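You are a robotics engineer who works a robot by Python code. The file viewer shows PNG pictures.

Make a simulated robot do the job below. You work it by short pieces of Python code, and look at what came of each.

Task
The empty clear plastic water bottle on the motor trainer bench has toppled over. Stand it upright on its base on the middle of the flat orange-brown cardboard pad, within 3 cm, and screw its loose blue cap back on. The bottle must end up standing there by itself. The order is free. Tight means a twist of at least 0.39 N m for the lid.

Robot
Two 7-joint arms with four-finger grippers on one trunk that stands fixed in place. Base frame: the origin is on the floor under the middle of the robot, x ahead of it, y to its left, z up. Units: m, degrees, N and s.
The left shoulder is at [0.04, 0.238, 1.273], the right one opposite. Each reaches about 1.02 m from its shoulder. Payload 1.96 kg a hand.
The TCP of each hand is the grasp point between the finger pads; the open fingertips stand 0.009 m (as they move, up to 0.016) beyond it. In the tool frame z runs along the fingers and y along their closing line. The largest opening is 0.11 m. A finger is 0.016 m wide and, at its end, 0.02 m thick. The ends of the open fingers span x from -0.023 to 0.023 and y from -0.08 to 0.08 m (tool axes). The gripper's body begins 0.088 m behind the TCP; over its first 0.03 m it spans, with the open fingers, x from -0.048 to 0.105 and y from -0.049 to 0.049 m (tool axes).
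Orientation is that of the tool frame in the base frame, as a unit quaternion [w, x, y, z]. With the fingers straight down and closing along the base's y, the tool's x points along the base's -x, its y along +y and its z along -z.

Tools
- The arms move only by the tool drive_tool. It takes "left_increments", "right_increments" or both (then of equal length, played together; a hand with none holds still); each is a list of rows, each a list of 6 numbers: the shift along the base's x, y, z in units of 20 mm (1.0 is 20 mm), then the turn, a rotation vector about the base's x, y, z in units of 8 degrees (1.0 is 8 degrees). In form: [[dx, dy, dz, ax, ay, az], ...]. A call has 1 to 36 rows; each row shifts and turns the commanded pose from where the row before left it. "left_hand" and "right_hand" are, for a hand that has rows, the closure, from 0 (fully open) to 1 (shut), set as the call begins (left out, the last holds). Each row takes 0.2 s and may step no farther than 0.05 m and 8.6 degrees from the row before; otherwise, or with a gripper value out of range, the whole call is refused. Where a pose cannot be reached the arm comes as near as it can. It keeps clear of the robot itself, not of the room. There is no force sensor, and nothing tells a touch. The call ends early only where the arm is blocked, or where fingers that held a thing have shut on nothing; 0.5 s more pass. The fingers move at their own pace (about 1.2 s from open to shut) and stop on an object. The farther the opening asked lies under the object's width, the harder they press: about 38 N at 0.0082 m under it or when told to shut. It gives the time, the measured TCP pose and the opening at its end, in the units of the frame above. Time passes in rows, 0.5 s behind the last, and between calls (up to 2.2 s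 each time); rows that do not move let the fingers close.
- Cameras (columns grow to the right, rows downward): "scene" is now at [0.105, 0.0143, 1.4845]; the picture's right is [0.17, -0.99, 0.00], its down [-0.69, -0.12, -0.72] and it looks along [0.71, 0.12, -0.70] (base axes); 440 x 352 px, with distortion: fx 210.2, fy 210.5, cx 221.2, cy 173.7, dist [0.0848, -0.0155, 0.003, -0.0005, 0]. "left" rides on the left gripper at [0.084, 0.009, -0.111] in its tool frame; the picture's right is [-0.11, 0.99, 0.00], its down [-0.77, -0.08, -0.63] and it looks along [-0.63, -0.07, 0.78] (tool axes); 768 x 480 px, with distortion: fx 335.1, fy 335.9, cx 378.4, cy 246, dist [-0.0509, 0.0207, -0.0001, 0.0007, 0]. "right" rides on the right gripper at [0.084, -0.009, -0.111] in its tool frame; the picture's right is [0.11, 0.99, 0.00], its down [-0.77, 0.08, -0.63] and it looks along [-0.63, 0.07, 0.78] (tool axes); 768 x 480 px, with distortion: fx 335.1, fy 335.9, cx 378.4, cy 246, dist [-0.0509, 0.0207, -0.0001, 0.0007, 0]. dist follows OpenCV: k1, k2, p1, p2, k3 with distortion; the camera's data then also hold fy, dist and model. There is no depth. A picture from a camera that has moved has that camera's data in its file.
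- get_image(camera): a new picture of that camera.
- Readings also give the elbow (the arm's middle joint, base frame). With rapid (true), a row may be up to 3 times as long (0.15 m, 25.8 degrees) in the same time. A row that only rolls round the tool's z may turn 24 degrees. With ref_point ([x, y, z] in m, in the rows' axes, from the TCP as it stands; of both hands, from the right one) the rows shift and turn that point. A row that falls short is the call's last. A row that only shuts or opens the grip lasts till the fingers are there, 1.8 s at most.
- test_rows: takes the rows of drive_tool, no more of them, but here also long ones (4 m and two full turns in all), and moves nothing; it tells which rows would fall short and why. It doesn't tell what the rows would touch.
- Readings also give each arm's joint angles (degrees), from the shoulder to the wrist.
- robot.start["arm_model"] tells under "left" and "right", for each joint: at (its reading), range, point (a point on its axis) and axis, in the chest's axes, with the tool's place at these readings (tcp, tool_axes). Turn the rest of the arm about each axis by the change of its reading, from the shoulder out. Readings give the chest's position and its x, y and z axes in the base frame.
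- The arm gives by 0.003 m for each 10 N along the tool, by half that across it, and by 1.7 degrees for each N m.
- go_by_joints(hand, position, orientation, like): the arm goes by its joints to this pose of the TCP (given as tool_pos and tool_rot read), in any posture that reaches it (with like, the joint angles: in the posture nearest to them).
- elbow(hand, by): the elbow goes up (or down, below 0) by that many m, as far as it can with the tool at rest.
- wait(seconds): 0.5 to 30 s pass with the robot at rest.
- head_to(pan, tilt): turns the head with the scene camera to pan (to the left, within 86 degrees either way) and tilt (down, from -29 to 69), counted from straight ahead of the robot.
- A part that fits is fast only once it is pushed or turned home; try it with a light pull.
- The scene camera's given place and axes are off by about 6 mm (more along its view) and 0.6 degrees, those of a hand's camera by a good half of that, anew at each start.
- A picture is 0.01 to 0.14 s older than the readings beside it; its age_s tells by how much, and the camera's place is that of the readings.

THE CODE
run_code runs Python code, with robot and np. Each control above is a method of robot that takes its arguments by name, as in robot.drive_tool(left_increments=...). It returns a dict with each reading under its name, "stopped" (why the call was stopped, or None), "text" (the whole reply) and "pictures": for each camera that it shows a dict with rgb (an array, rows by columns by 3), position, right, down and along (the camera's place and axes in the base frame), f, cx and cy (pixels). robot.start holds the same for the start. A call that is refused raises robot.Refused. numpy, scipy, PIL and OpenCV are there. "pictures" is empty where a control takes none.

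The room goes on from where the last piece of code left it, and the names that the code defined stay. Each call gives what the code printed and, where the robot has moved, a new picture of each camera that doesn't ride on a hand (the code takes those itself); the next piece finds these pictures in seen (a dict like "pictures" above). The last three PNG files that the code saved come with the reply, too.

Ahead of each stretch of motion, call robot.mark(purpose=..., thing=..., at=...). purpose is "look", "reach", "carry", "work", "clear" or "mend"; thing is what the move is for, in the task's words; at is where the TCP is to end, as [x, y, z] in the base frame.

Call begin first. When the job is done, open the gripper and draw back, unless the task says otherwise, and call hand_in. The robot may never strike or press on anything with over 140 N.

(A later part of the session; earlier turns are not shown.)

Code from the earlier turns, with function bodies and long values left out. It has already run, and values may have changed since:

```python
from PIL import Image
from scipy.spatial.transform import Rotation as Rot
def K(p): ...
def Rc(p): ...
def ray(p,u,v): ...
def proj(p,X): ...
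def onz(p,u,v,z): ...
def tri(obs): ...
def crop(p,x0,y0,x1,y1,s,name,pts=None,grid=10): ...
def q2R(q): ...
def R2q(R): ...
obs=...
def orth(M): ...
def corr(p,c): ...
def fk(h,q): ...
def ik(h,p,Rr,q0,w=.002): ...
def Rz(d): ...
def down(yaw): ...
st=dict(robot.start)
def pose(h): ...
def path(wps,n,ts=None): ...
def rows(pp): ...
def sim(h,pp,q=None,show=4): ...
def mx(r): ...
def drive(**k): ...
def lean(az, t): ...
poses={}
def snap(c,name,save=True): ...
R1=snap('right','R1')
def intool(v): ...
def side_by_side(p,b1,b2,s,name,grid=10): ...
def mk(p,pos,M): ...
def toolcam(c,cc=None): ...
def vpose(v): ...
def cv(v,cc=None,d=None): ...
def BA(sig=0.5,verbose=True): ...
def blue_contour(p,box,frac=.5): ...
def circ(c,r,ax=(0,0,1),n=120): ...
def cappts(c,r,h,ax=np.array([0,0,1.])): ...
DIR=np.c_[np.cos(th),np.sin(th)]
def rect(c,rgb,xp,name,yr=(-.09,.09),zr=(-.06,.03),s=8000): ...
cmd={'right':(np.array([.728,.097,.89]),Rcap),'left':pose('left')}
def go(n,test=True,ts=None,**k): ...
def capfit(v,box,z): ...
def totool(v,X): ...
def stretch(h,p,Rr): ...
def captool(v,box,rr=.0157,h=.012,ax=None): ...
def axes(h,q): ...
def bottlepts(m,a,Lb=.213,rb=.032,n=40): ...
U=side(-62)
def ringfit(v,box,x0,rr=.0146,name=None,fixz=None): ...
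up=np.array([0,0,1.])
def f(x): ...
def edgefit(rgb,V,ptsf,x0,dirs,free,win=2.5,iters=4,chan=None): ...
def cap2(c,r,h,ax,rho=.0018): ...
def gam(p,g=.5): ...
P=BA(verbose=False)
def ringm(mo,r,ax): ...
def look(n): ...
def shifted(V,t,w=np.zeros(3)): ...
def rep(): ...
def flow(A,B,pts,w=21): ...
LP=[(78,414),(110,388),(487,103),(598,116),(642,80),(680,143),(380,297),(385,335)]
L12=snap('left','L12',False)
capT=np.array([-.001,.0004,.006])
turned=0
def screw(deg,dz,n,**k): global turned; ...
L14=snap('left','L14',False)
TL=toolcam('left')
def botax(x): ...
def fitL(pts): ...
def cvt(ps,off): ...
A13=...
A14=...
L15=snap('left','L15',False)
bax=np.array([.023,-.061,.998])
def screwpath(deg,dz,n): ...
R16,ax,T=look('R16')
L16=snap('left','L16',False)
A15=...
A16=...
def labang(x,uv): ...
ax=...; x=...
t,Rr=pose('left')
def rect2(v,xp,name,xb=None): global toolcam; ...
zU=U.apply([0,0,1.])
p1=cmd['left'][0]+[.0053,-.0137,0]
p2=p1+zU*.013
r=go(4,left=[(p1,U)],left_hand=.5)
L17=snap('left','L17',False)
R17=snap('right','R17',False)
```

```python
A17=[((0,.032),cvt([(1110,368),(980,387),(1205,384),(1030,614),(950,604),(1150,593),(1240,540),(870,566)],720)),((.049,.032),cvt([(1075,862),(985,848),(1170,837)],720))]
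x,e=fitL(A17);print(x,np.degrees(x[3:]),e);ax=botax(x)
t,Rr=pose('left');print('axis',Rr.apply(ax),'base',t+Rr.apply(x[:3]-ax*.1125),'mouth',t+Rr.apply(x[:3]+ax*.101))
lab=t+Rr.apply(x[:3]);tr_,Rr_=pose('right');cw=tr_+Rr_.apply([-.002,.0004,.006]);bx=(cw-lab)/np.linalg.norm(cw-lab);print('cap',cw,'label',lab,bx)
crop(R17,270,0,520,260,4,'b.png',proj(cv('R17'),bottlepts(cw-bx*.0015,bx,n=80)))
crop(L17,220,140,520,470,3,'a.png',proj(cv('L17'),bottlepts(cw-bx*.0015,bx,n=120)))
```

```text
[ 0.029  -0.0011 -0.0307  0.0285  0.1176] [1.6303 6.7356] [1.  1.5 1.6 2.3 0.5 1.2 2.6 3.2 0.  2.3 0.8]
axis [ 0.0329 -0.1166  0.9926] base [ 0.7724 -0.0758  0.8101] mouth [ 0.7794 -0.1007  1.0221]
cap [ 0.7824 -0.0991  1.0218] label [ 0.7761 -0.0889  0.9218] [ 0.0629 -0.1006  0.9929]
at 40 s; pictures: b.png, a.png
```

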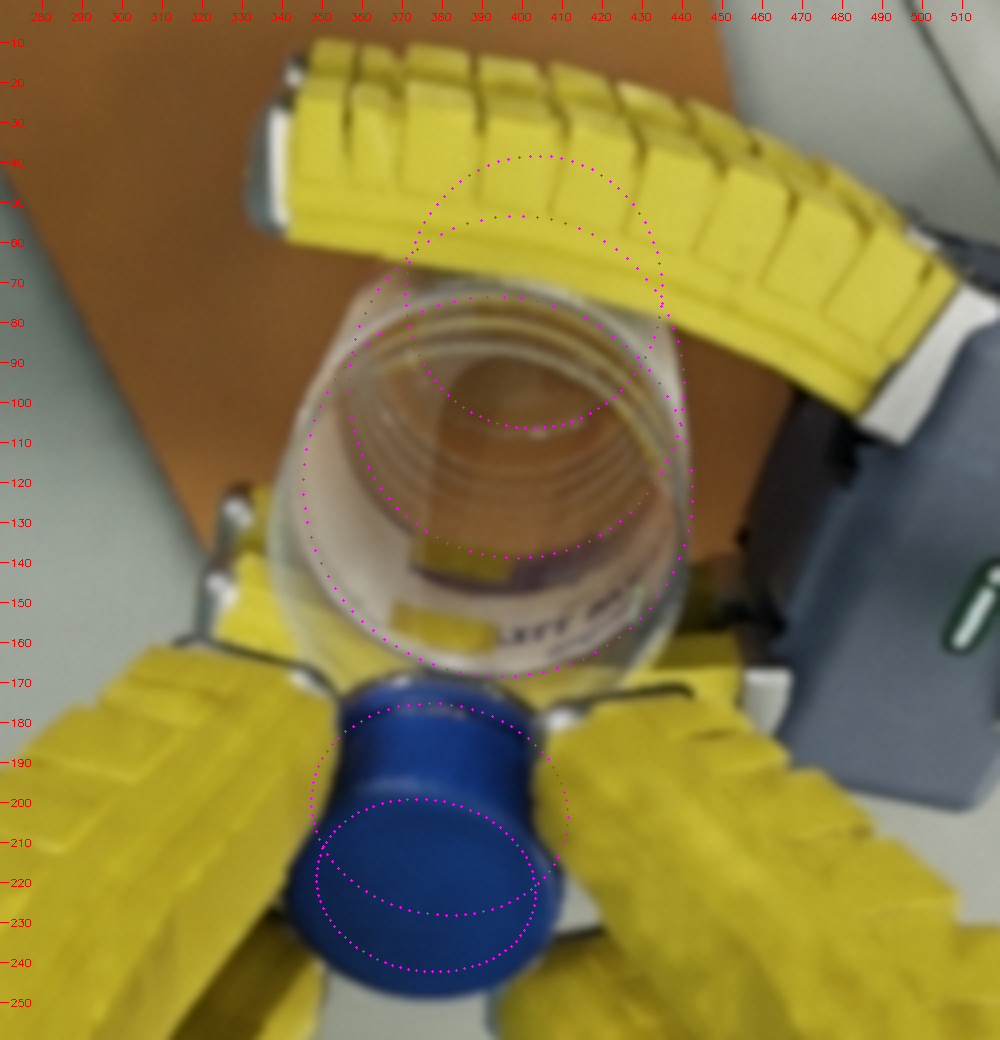

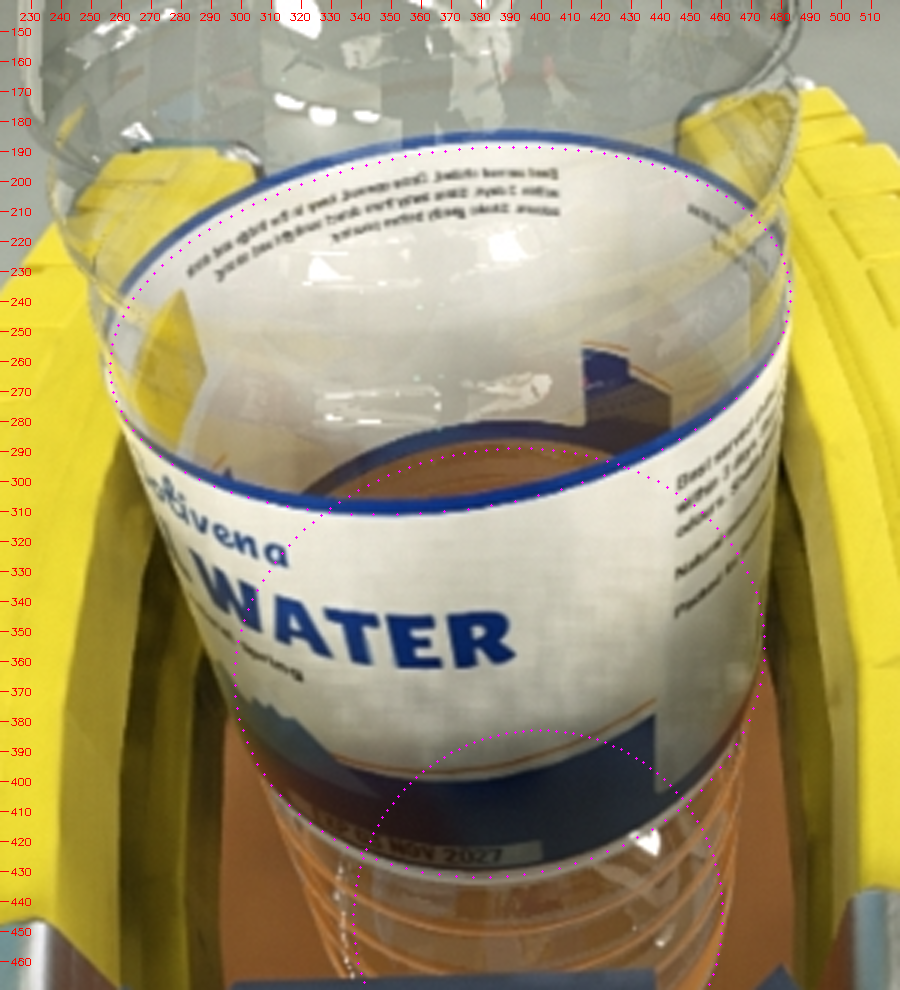

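```python
bx=np.array([.042,-.093,.995]);rv=np.cross(bx,up);p0,R0_=cmd['right'];c0=p0+R0_.apply(capT)
def rw(k,dz):
    Rk=Rot.from_rotvec(rv*k)*R0_;return (c0+[0,0,dz]-Rk.apply(capT),Rk)
dl=np.array([.0058,-.0125,0]);pl=cmd['left'][0];ts=np.array([0,.2,.75,1])
r=go(7,left=[(pl+dl*.05,U),(pl+dl*.95,U),(pl+dl,U)],right=[rw(.05,.003),rw(.95,.002),rw(1,-.001)],ts={'left':ts,'right':ts});rep()
r=robot.drive_tool(left_increments=[[0]*6],left_hand=.68);st.update(r);print(r['stopped']);rep()
L18=snap('left','L18',False);R18=snap('right','R18',False)
tr_,Rr_=pose('right');cw=tr_+Rr_.apply([-.002,.0004,.006]);print(cw)
crop(R18,270,0,520,260,4,'b.png',proj(cv('R18'),bottlepts(cw-up*.0015,up,n=80)))
crop(L18,200,130,560,480,3,'a.png',proj(cv('L18'),bottlepts(cw-up*.0015,up,n=120)))
rect2('R18',.022,'c.png')
```

```text
left (np.float64(0.005723436845526931), np.float64(1.6526646913637573e-14))
right (np.float64(0.0019718726212222836), np.float64(1.8223470292642356))
t 41.9 stopped None
left [ 0.7951 -0.13    0.8949] err mm [-0.9  0.7 -0.3] deg [ 0.11  0.03 -0.23] open 0.0562 q [44.8, -7.9, -18.9, 35.5, -86.5, 52.8, -117.4]
right [ 0.7801 -0.0998  1.0266] err mm [-1.2  1.9  1.5] deg [ 0.21 -0.03  0.1 ] open 0.0192 q [82.5, 11.4, -75.4, 54.3, -146.2, 113.0, 148.4]
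["left joints allow a turn about the tool's z of: [50.0, -290.0]", "right joints allow a turn about the tool's z of: [30.0, -330.0]"]
left fk [ 0.7957 -0.1307  0.8958] read [0.7951, -0.13, 0.8949] cmd [ 0.796  -0.1307  0.8952] rot err fk [ 0.06  0.06 -0.1 ] read [ 0.11  0.03 -0.23] 0.0562
right fk [ 0.7814 -0.0994  1.0275] read [0.7801, -0.0998, 1.0266] cmd [ 0.7813 -0.1017  1.0251] rot err fk [ 0.29 -0.1   0.08] read [ 0.21 -0.03  0.1 ] 0.0192
None
left fk [ 0.7954 -0.1317  0.8945] read [0.7949, -0.1316, 0.8949] cmd [ 0.796  -0.1307  0.8952] rot err fk [0.17 0.08 0.06] read [0.04 0.07 0.06] 0.0382
right fk [ 0.7806 -0.0994  1.0262] read [0.7799, -0.0993, 1.0265] cmd [ 0.7813 -0.1017  1.0251] rot err fk [ 0.32  0.08 -0.18] read [ 0.23 -0.03 -0.16] 0.0194
[ 0.782  -0.098   1.0206]
at 43 s; pictures: scene, b.png, a.png, c.png
```

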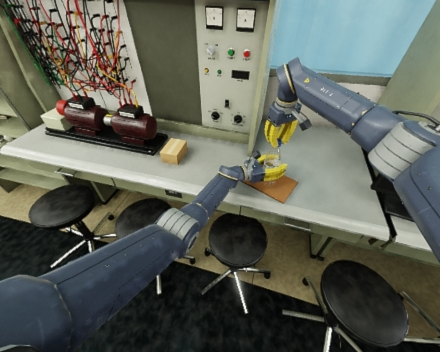

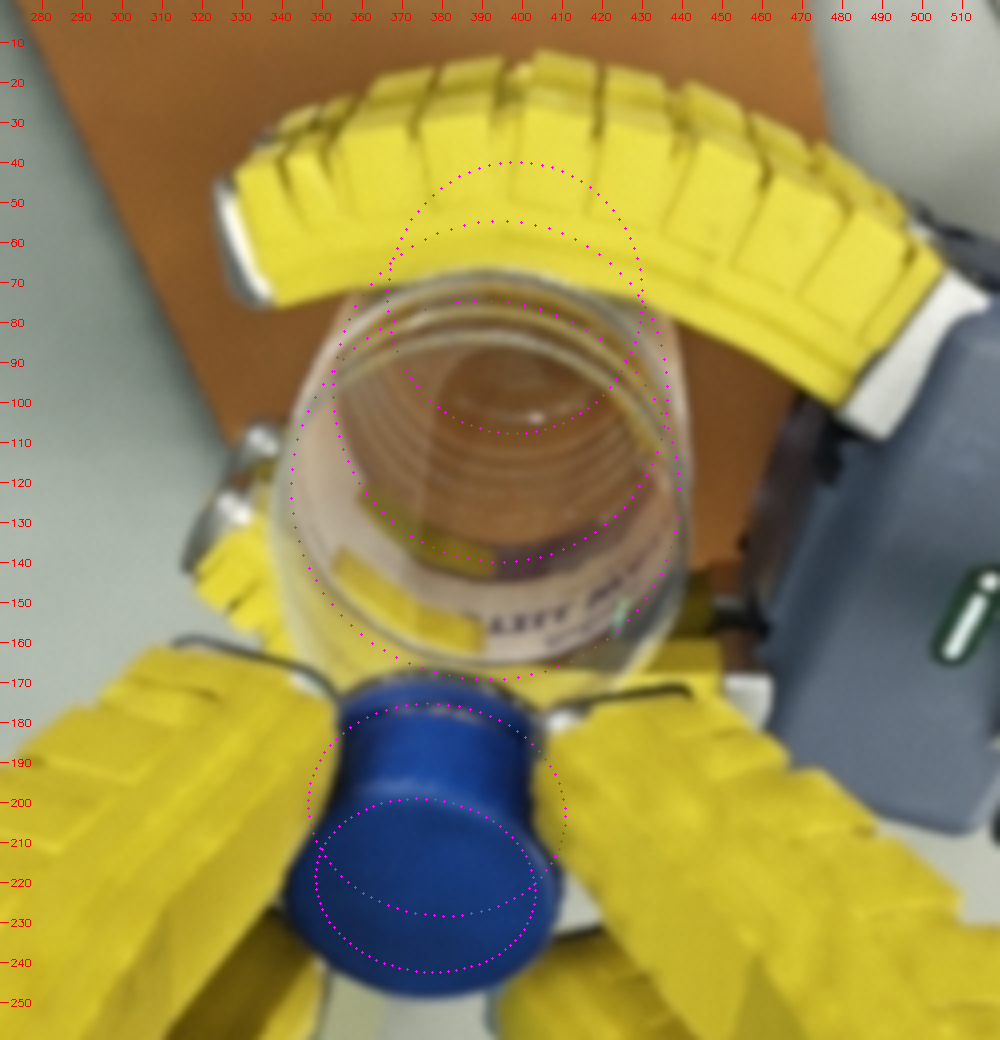

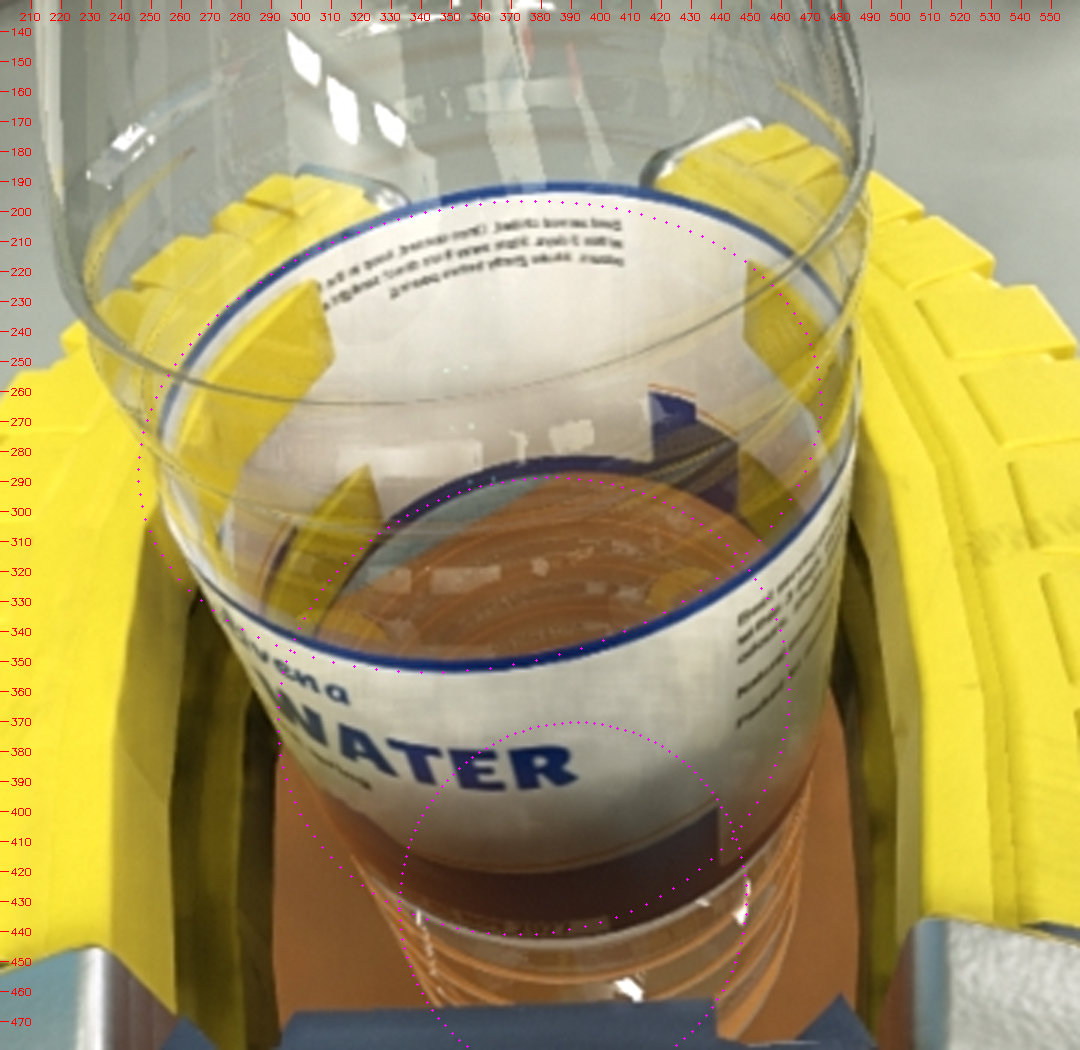

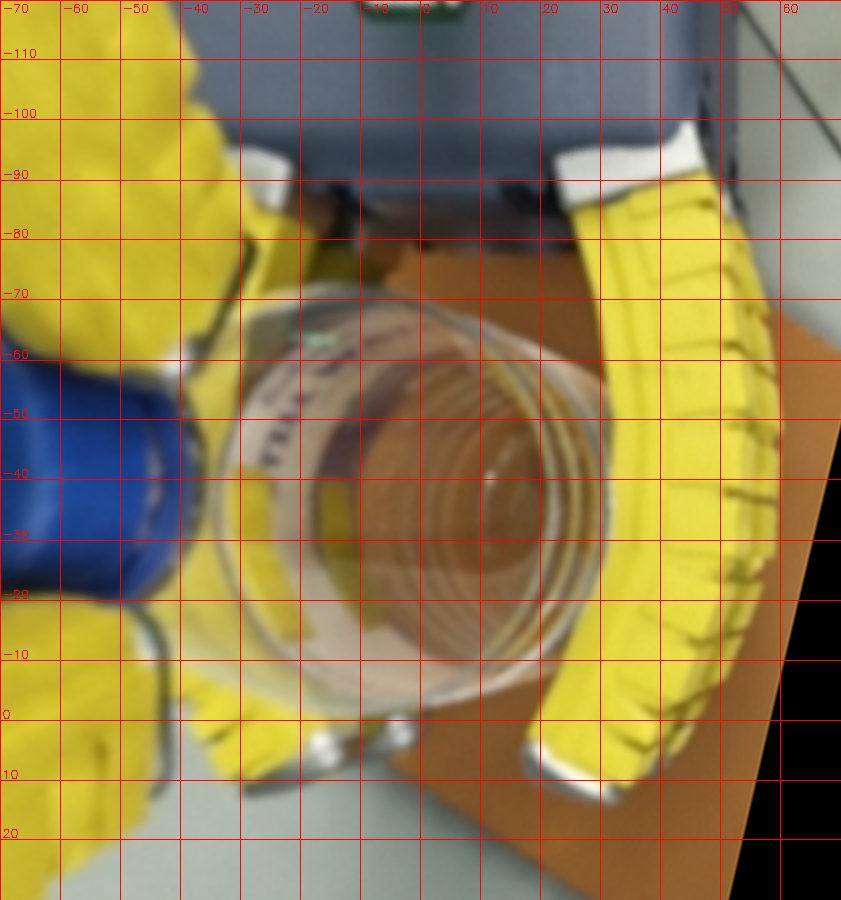

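```python
robot.mark(purpose='work',thing='blue cap',at=cmd['right'][0].tolist())
bax=up;pp=screwpath(21,0,4);rr=[[0]*6]*3+rows(pp);print(robot.test_rows(right_increments=rr)['text'])
r=robot.drive_tool(right_increments=rr,left_increments=[[0]*6]*7,left_hand=.8,right_hand=.95);st.update(r);cmd['right']=(pp[0][-1],pp[1][-1]);turned+=21
print(r['stopped'],r['right_joint angles']);rep()
L19=snap('left','L19',False);R19=snap('right','R19',False)
Image.fromarray(np.hstack([L18['rgb'][:,200:560],L19['rgb'][:,200:560]])).resize((1440,960),Image.LANCZOS).save('a.png')
Image.fromarray(np.hstack([R18['rgb'][40:270,300:470],R19['rgb'][40:270,300:470]])).resize((1360,920),Image.LANCZOS).save('b.png')
print(flow(L18,L19,[(487,103),(598,116),(642,80),(680,143)],31))
```

```text
every row is in reach
None [82.5, 9.4, -74.4, 51.0, -149.6, 116.6, 164.6]
left fk [ 0.7961 -0.131   0.8967] read [0.7957, -0.1317, 0.8958] cmd [ 0.796  -0.1307  0.8952] rot err fk [-0.03  0.27 -1.14] read [-0.11  0.44 -1.29] 0.0241
right fk [ 0.7815 -0.0985  1.0277] read [0.7813, -0.0983, 1.0276] cmd [ 0.7812 -0.1012  1.0251] rot err fk [0.44 0.54 1.33] read [0.54 0.52 1.4 ] 0.0189
[[-5.78, 0.71], [-9.31, 0.58], [-11.73, 1.79], [-11.4, 0.41]]
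at 46 s; pictures: scene, a.png, b.png
```

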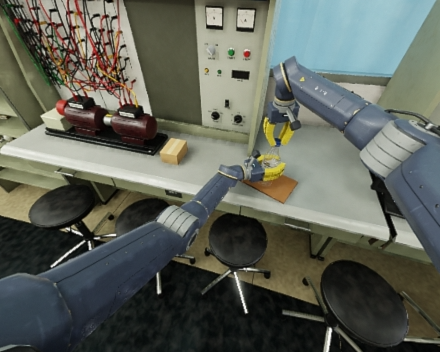

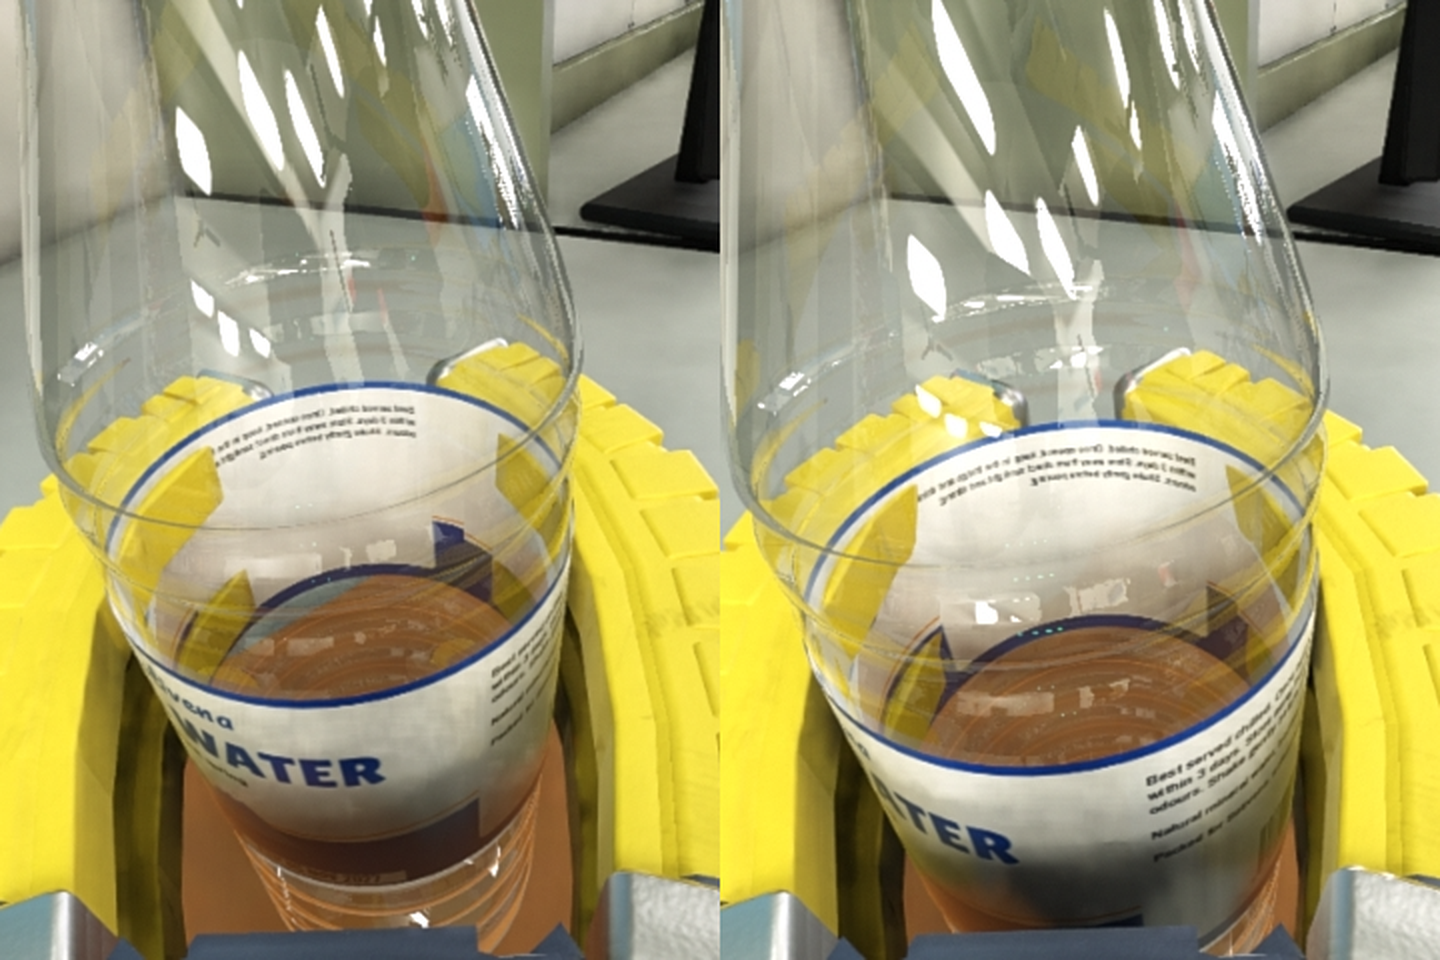

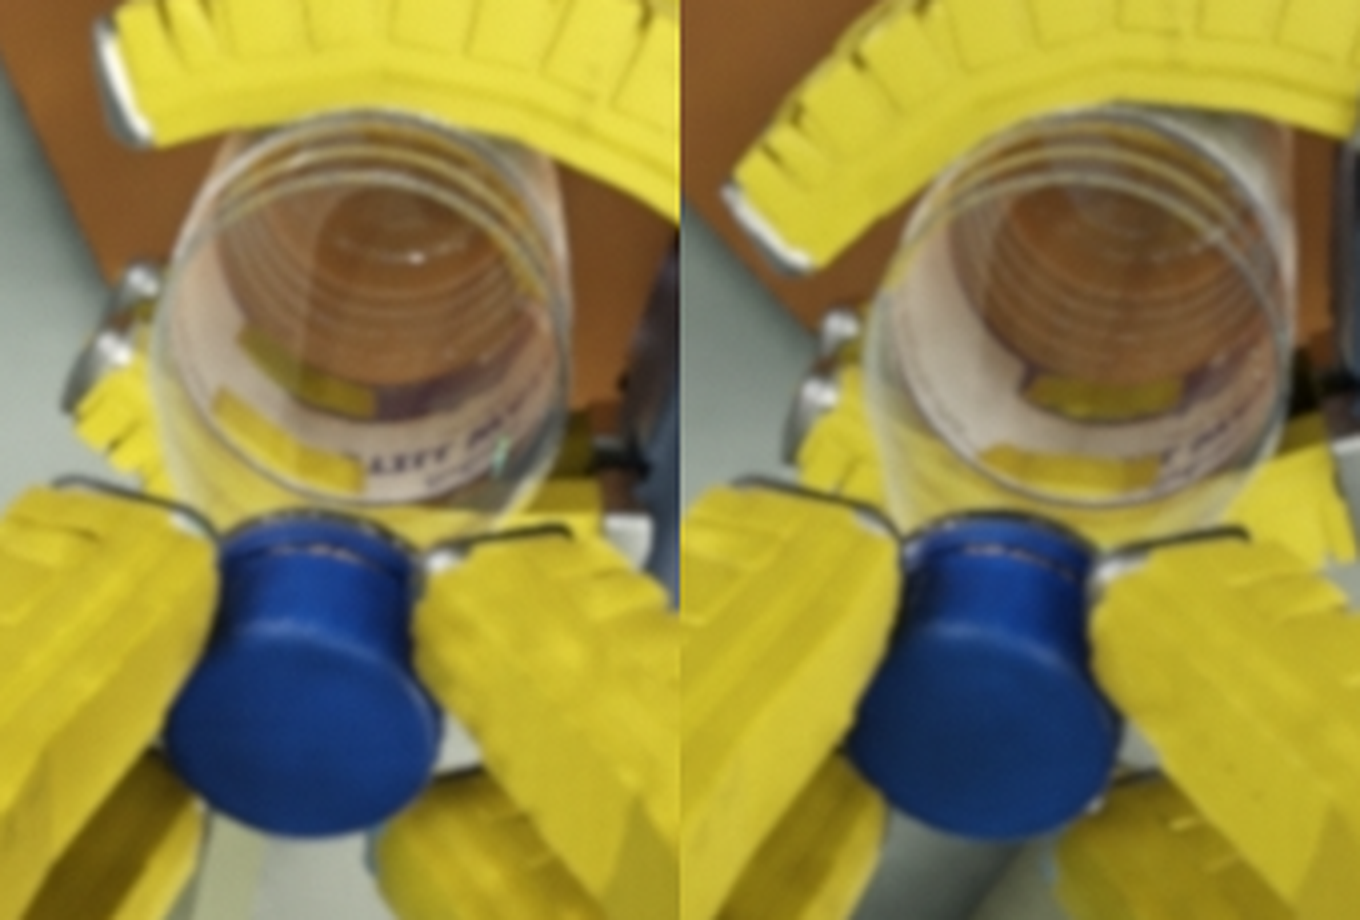

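```python
A19=[((0,.032),cvt([(1105,420),(970,443),(1215,442),(1010,766),(920,755),(1150,738),(1250,676),(845,710)],720)),((.049,.032),cvt([(1125,627),(1020,648),(1200,645)],720))]
A18=[((0,.032),cvt([(375,381),(250,402),(480,403),(300,699),(210,686),(430,672),(520,614),(140,647)],0)),((.049,.032),cvt([(385,575),(290,594),(470,596),(360,883),(280,866),(450,864)],0))]
for A_,v in((A18,'L18'),(A19,'L19')):
    x,e=fitL(A_);print(x,np.degrees(x[3:]),e);ax=botax(x)
    t,Rr=poses[v]['left'];print('axis',Rr.apply(ax),'base',t+Rr.apply(x[:3]-ax*.1125),'mouth',t+Rr.apply(x[:3]+ax*.101))
    lab=t+Rr.apply(x[:3]);tr_,Rr_=poses[v]['right'];cw=tr_+Rr_.apply([-.002,.0004,.006]);bx=(cw-lab)/np.linalg.norm(cw-lab);print('cap',cw,'label',lab,bx)
bx2=Rr.apply(ax);mo=t+Rr.apply(x[:3]+ax*.101)
crop(R19,270,0,520,260,4,'b.png',proj(cv('R19'),bottlepts(cw-bx2*.0015,bx2,n=80)))
crop(L19,200,130,560,480,3,'a.png',proj(cv('L19'),bottlepts(mo,bx2,n=120)))
S19=snap('scene','S19',False);crop(S19,220,100,320,210,10,'c.png',proj(cv('S19'),[P[k] for k in('padA','padB','padC','padD')]))
```

```text
[ 0.0261 -0.0021 -0.0367 -0.0103 -0.0001] [-0.5904 -0.0068] [0.1 0.  0.7 0.4 0.2 0.2 0.4 0.4 0.3 1.  0.6 0.3 0.2 1. ]
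axis [0.0102 0.0042 0.9999] base [ 0.7784 -0.0988  0.8085] mouth [ 0.7806 -0.0979  1.022 ]
cap [ 0.782  -0.098   1.0206] label [ 0.7795 -0.0983  0.921 ] [0.0243 0.0028 0.9997]
[ 0.0258 -0.0017 -0.0453 -0.0359  0.0796] [-2.0555  4.5625] [0.2 0.6 0.7 0.5 1.2 0.3 0.6 1.1 0.4 0.1 0.5]
axis [ 0.0753 -0.053   0.9958] base [ 0.7686 -0.0844  0.8097] mouth [ 0.7847 -0.0957  1.0223]
cap [ 0.7836 -0.0977  1.0217] label [ 0.7771 -0.0904  0.9217] [ 0.0651 -0.0731  0.9952]
at 46 s; pictures: b.png, a.png, c.png
```

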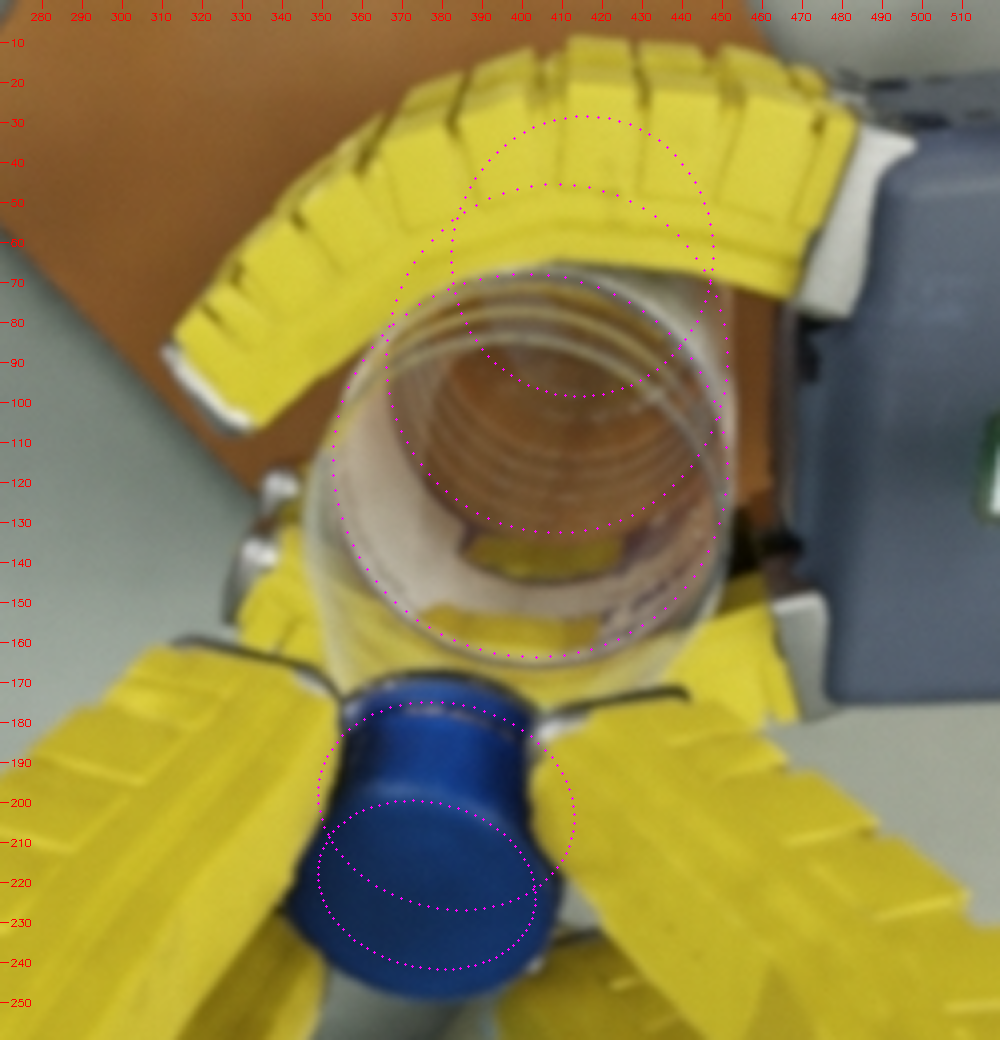

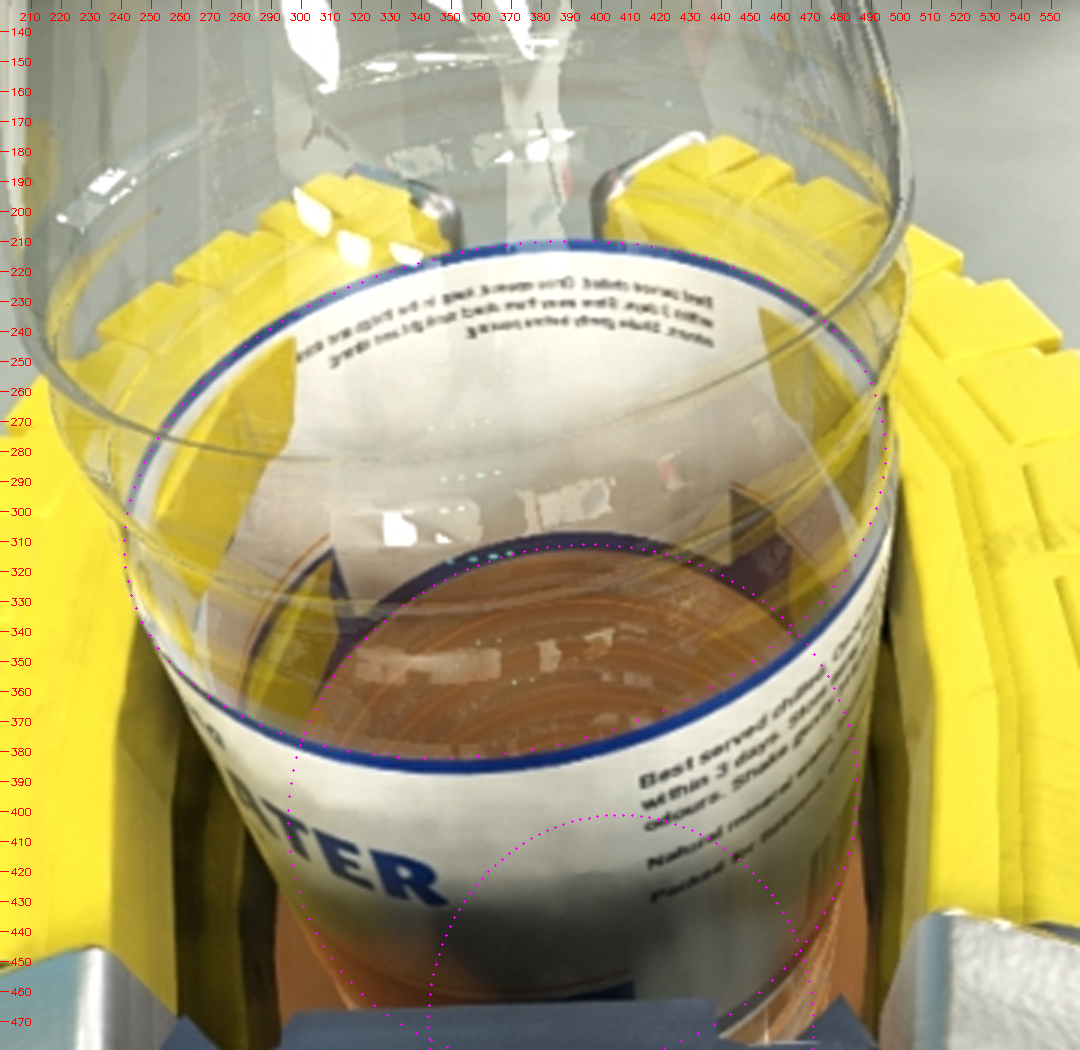

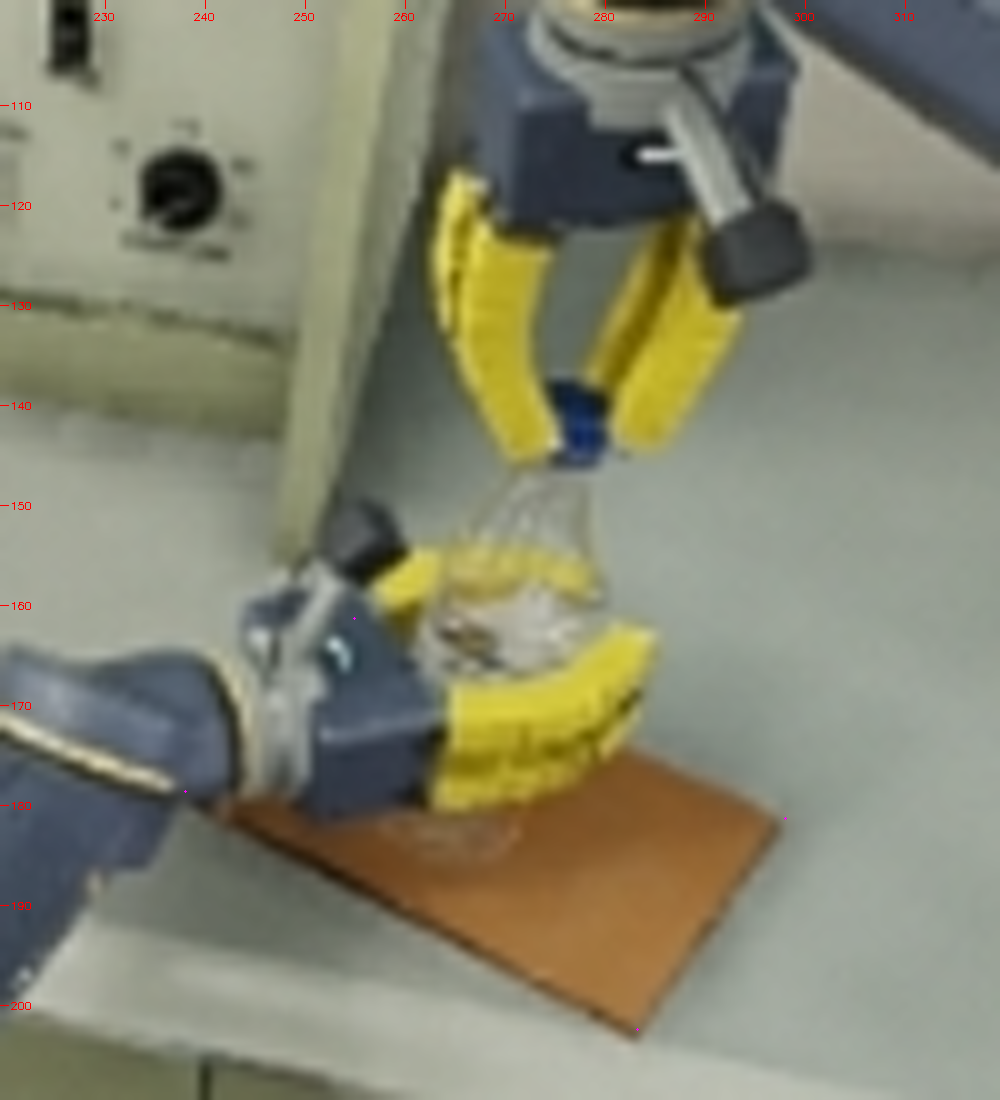

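```python
p0,R0_=cmd['right'];pe=np.array([.735,-.16,1.14]);robot.mark(purpose='clear',thing='blue cap',at=pe.tolist())
pp=path([cmd['right'],(p0+[-.006,-.004,.05],R0_),(pe,R0_)],8);rr=[[0,0,.005,0,0,0]]*3+rows(pp);print(robot.test_rows(right_increments=rr)['text'])
r=robot.drive_tool(right_increments=rr,right_hand=0);st.update(r);cmd['right']=(pp[0][-1],pp[1][-1]);print(r['stopped']);rep()
L20=snap('left','L20',False);R20=snap('right','R20')
Image.fromarray(np.hstack([L19['rgb'][:,200:560],L20['rgb'][:,200:560]])).resize((1440,960),Image.LANCZOS).save('a.png')
S20=snap('scene','S20',False);crop(S20,220,100,320,210,10,'c.png')
```

```text
every row is in reach
None
left fk [ 0.7964 -0.1303  0.8967] read [0.7961, -0.1311, 0.8957] cmd [ 0.796  -0.1307  0.8952] rot err fk [0.17 0.18 0.  ] read [ 0.15  0.1  -0.05] 0.0241
right fk [ 0.7354 -0.1577  1.1381] read [0.7355, -0.1579, 1.1384] cmd [ 0.735 -0.16   1.14 ] rot err fk [-0.04  0.12  0.24] read [-0.16  0.03  0.24] 0.1104
at 50 s; pictures: scene, R20.png, a.png, c.png
```

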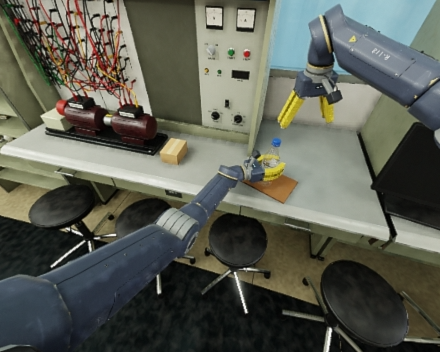

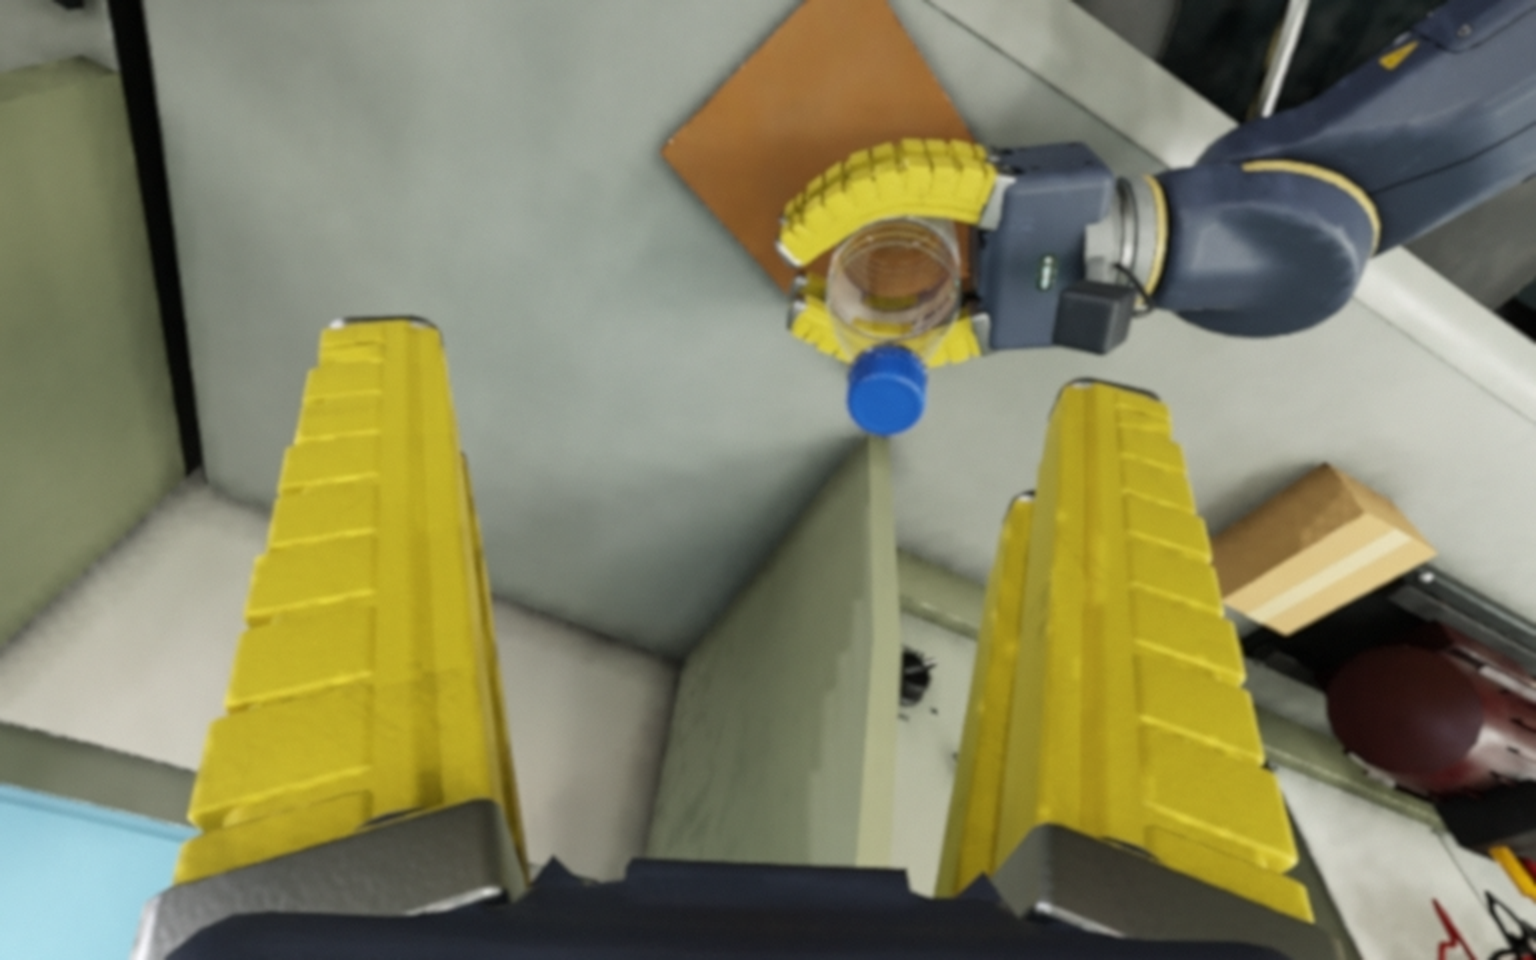

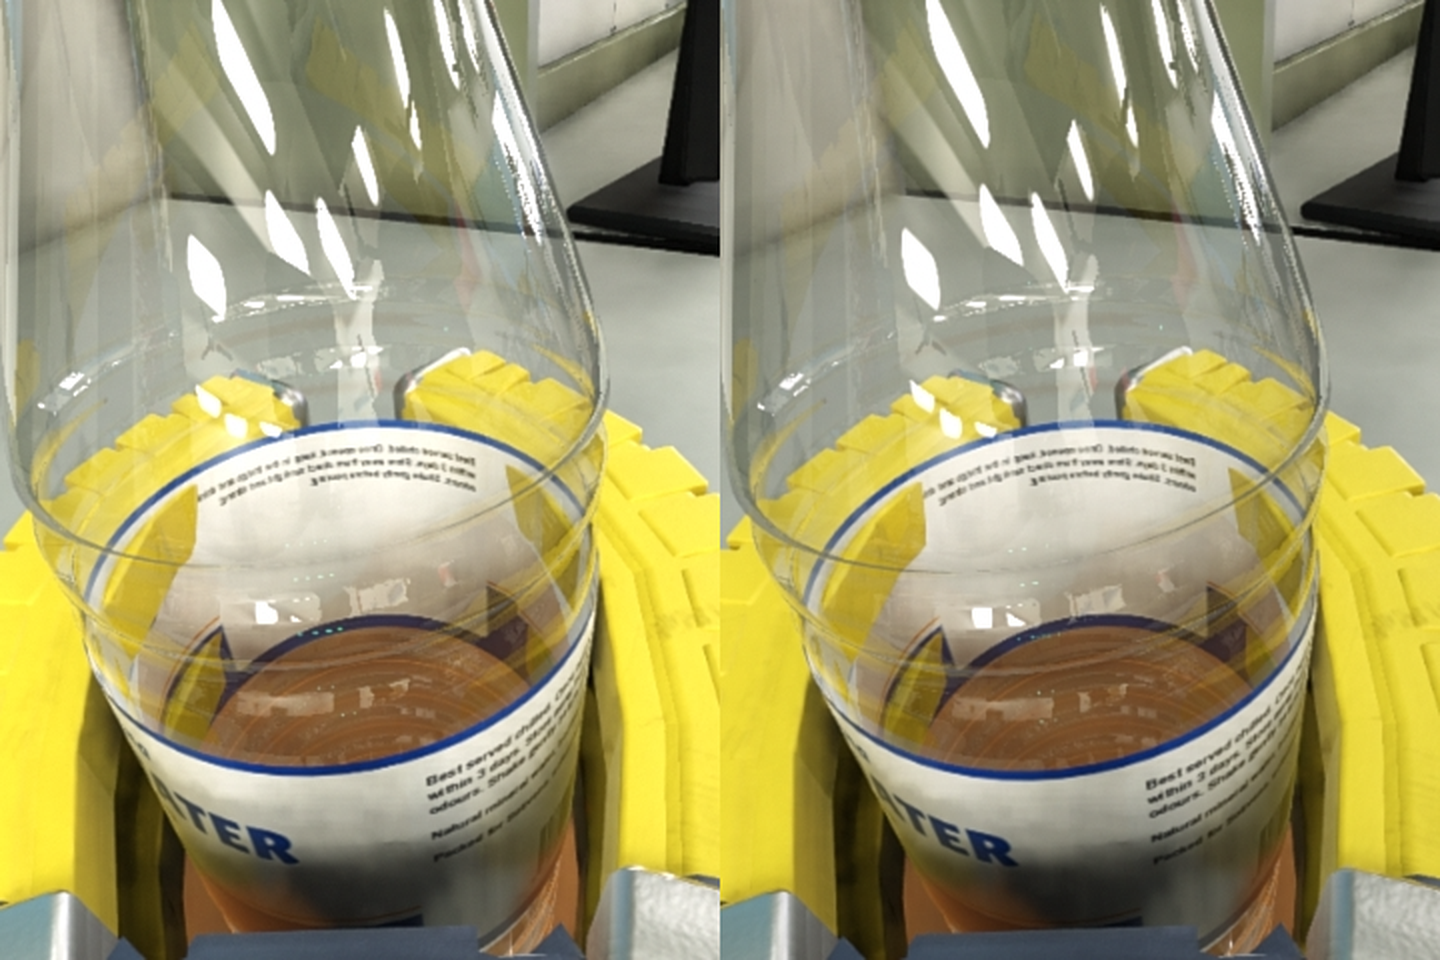

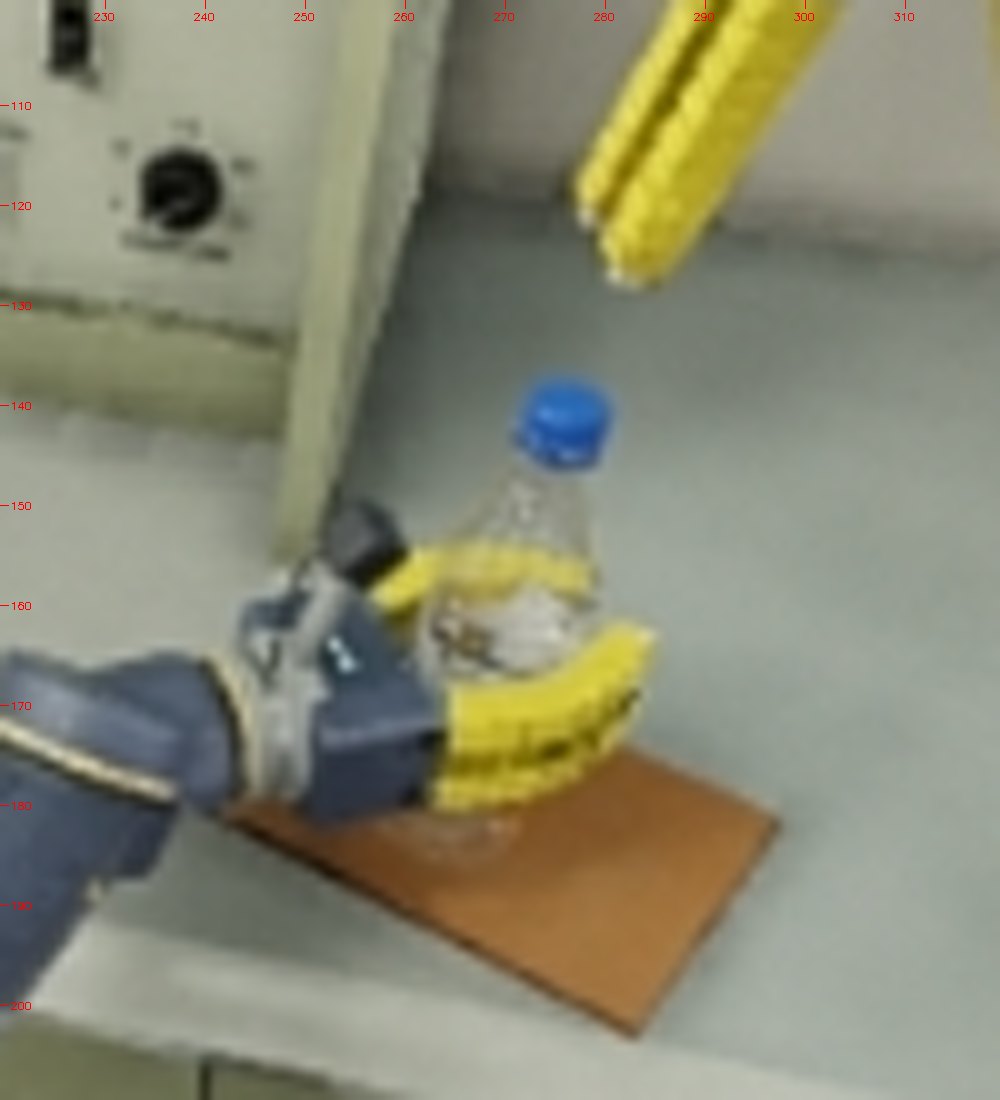

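```python
obs['padC']['R20']=(330,76.5);obs['boxNRb']['R20']=(663.5,231.3);obs['boxNL']['R20']=(718.5,276);obs['boxFL']['R20']=(642.5,317.5)
V=cv('R20');print({k:np.round(proj(V,P[k])[0]-obs[k]['R20'],1) for k in('padC','boxNRb','boxNL','boxFL')})
t,Rr=pose('left');x,e=fitL(A19);ax=botax(x);lab=t+Rr.apply(x[:3]);bL=Rr.apply(ax);print('left cam',lab,bL)
xc,e=edgefit(R20['rgb'],V,lambda x:cap2(x[:3],x[3],x[4],bL),np.r_[onz(V,442.7,200.5,1.0225),.0157,.0125],DIR[DIR[:,1]>-.1],[0,1,3]);print(xc,e)
bx=(xc[:3]-lab)/np.linalg.norm(xc[:3]-lab);print(bx)
lab2=onz(V,449,139.5,.9205);print(lab2,(xc[:3]-lab2)/np.linalg.norm(xc[:3]-lab2))
crop(R20,400,95,500,225,8,'b.png',proj(V,np.vstack([circ(lab2,.032,bx),circ(xc[:3],.014,bx)])))
crop(S20,245,130,295,195,16,'c.png',proj(cv('S20'),np.vstack([circ(xc[:3]-bx*.215,.03,bx),circ(xc[:3],.015,bx)])),grid=5)
```

```text
{'padC': array([-0.9, -0.3]), 'boxNRb': array([-1.7, -0. ]), 'boxNL': array([0.8, 0.6]), 'boxFL': array([ 0.7, -0.4])}
left cam [ 0.7764 -0.0903  0.9217] [ 0.0704 -0.056   0.9959]
[ 0.7831 -0.0963  1.0225  0.0149  0.0125] 0.21905863729836056
[ 0.0658 -0.0592  0.9961]
[ 0.7727 -0.0885  0.9205] [ 0.1006 -0.0762  0.992 ]
at 50 s; pictures: b.png, c.png
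```

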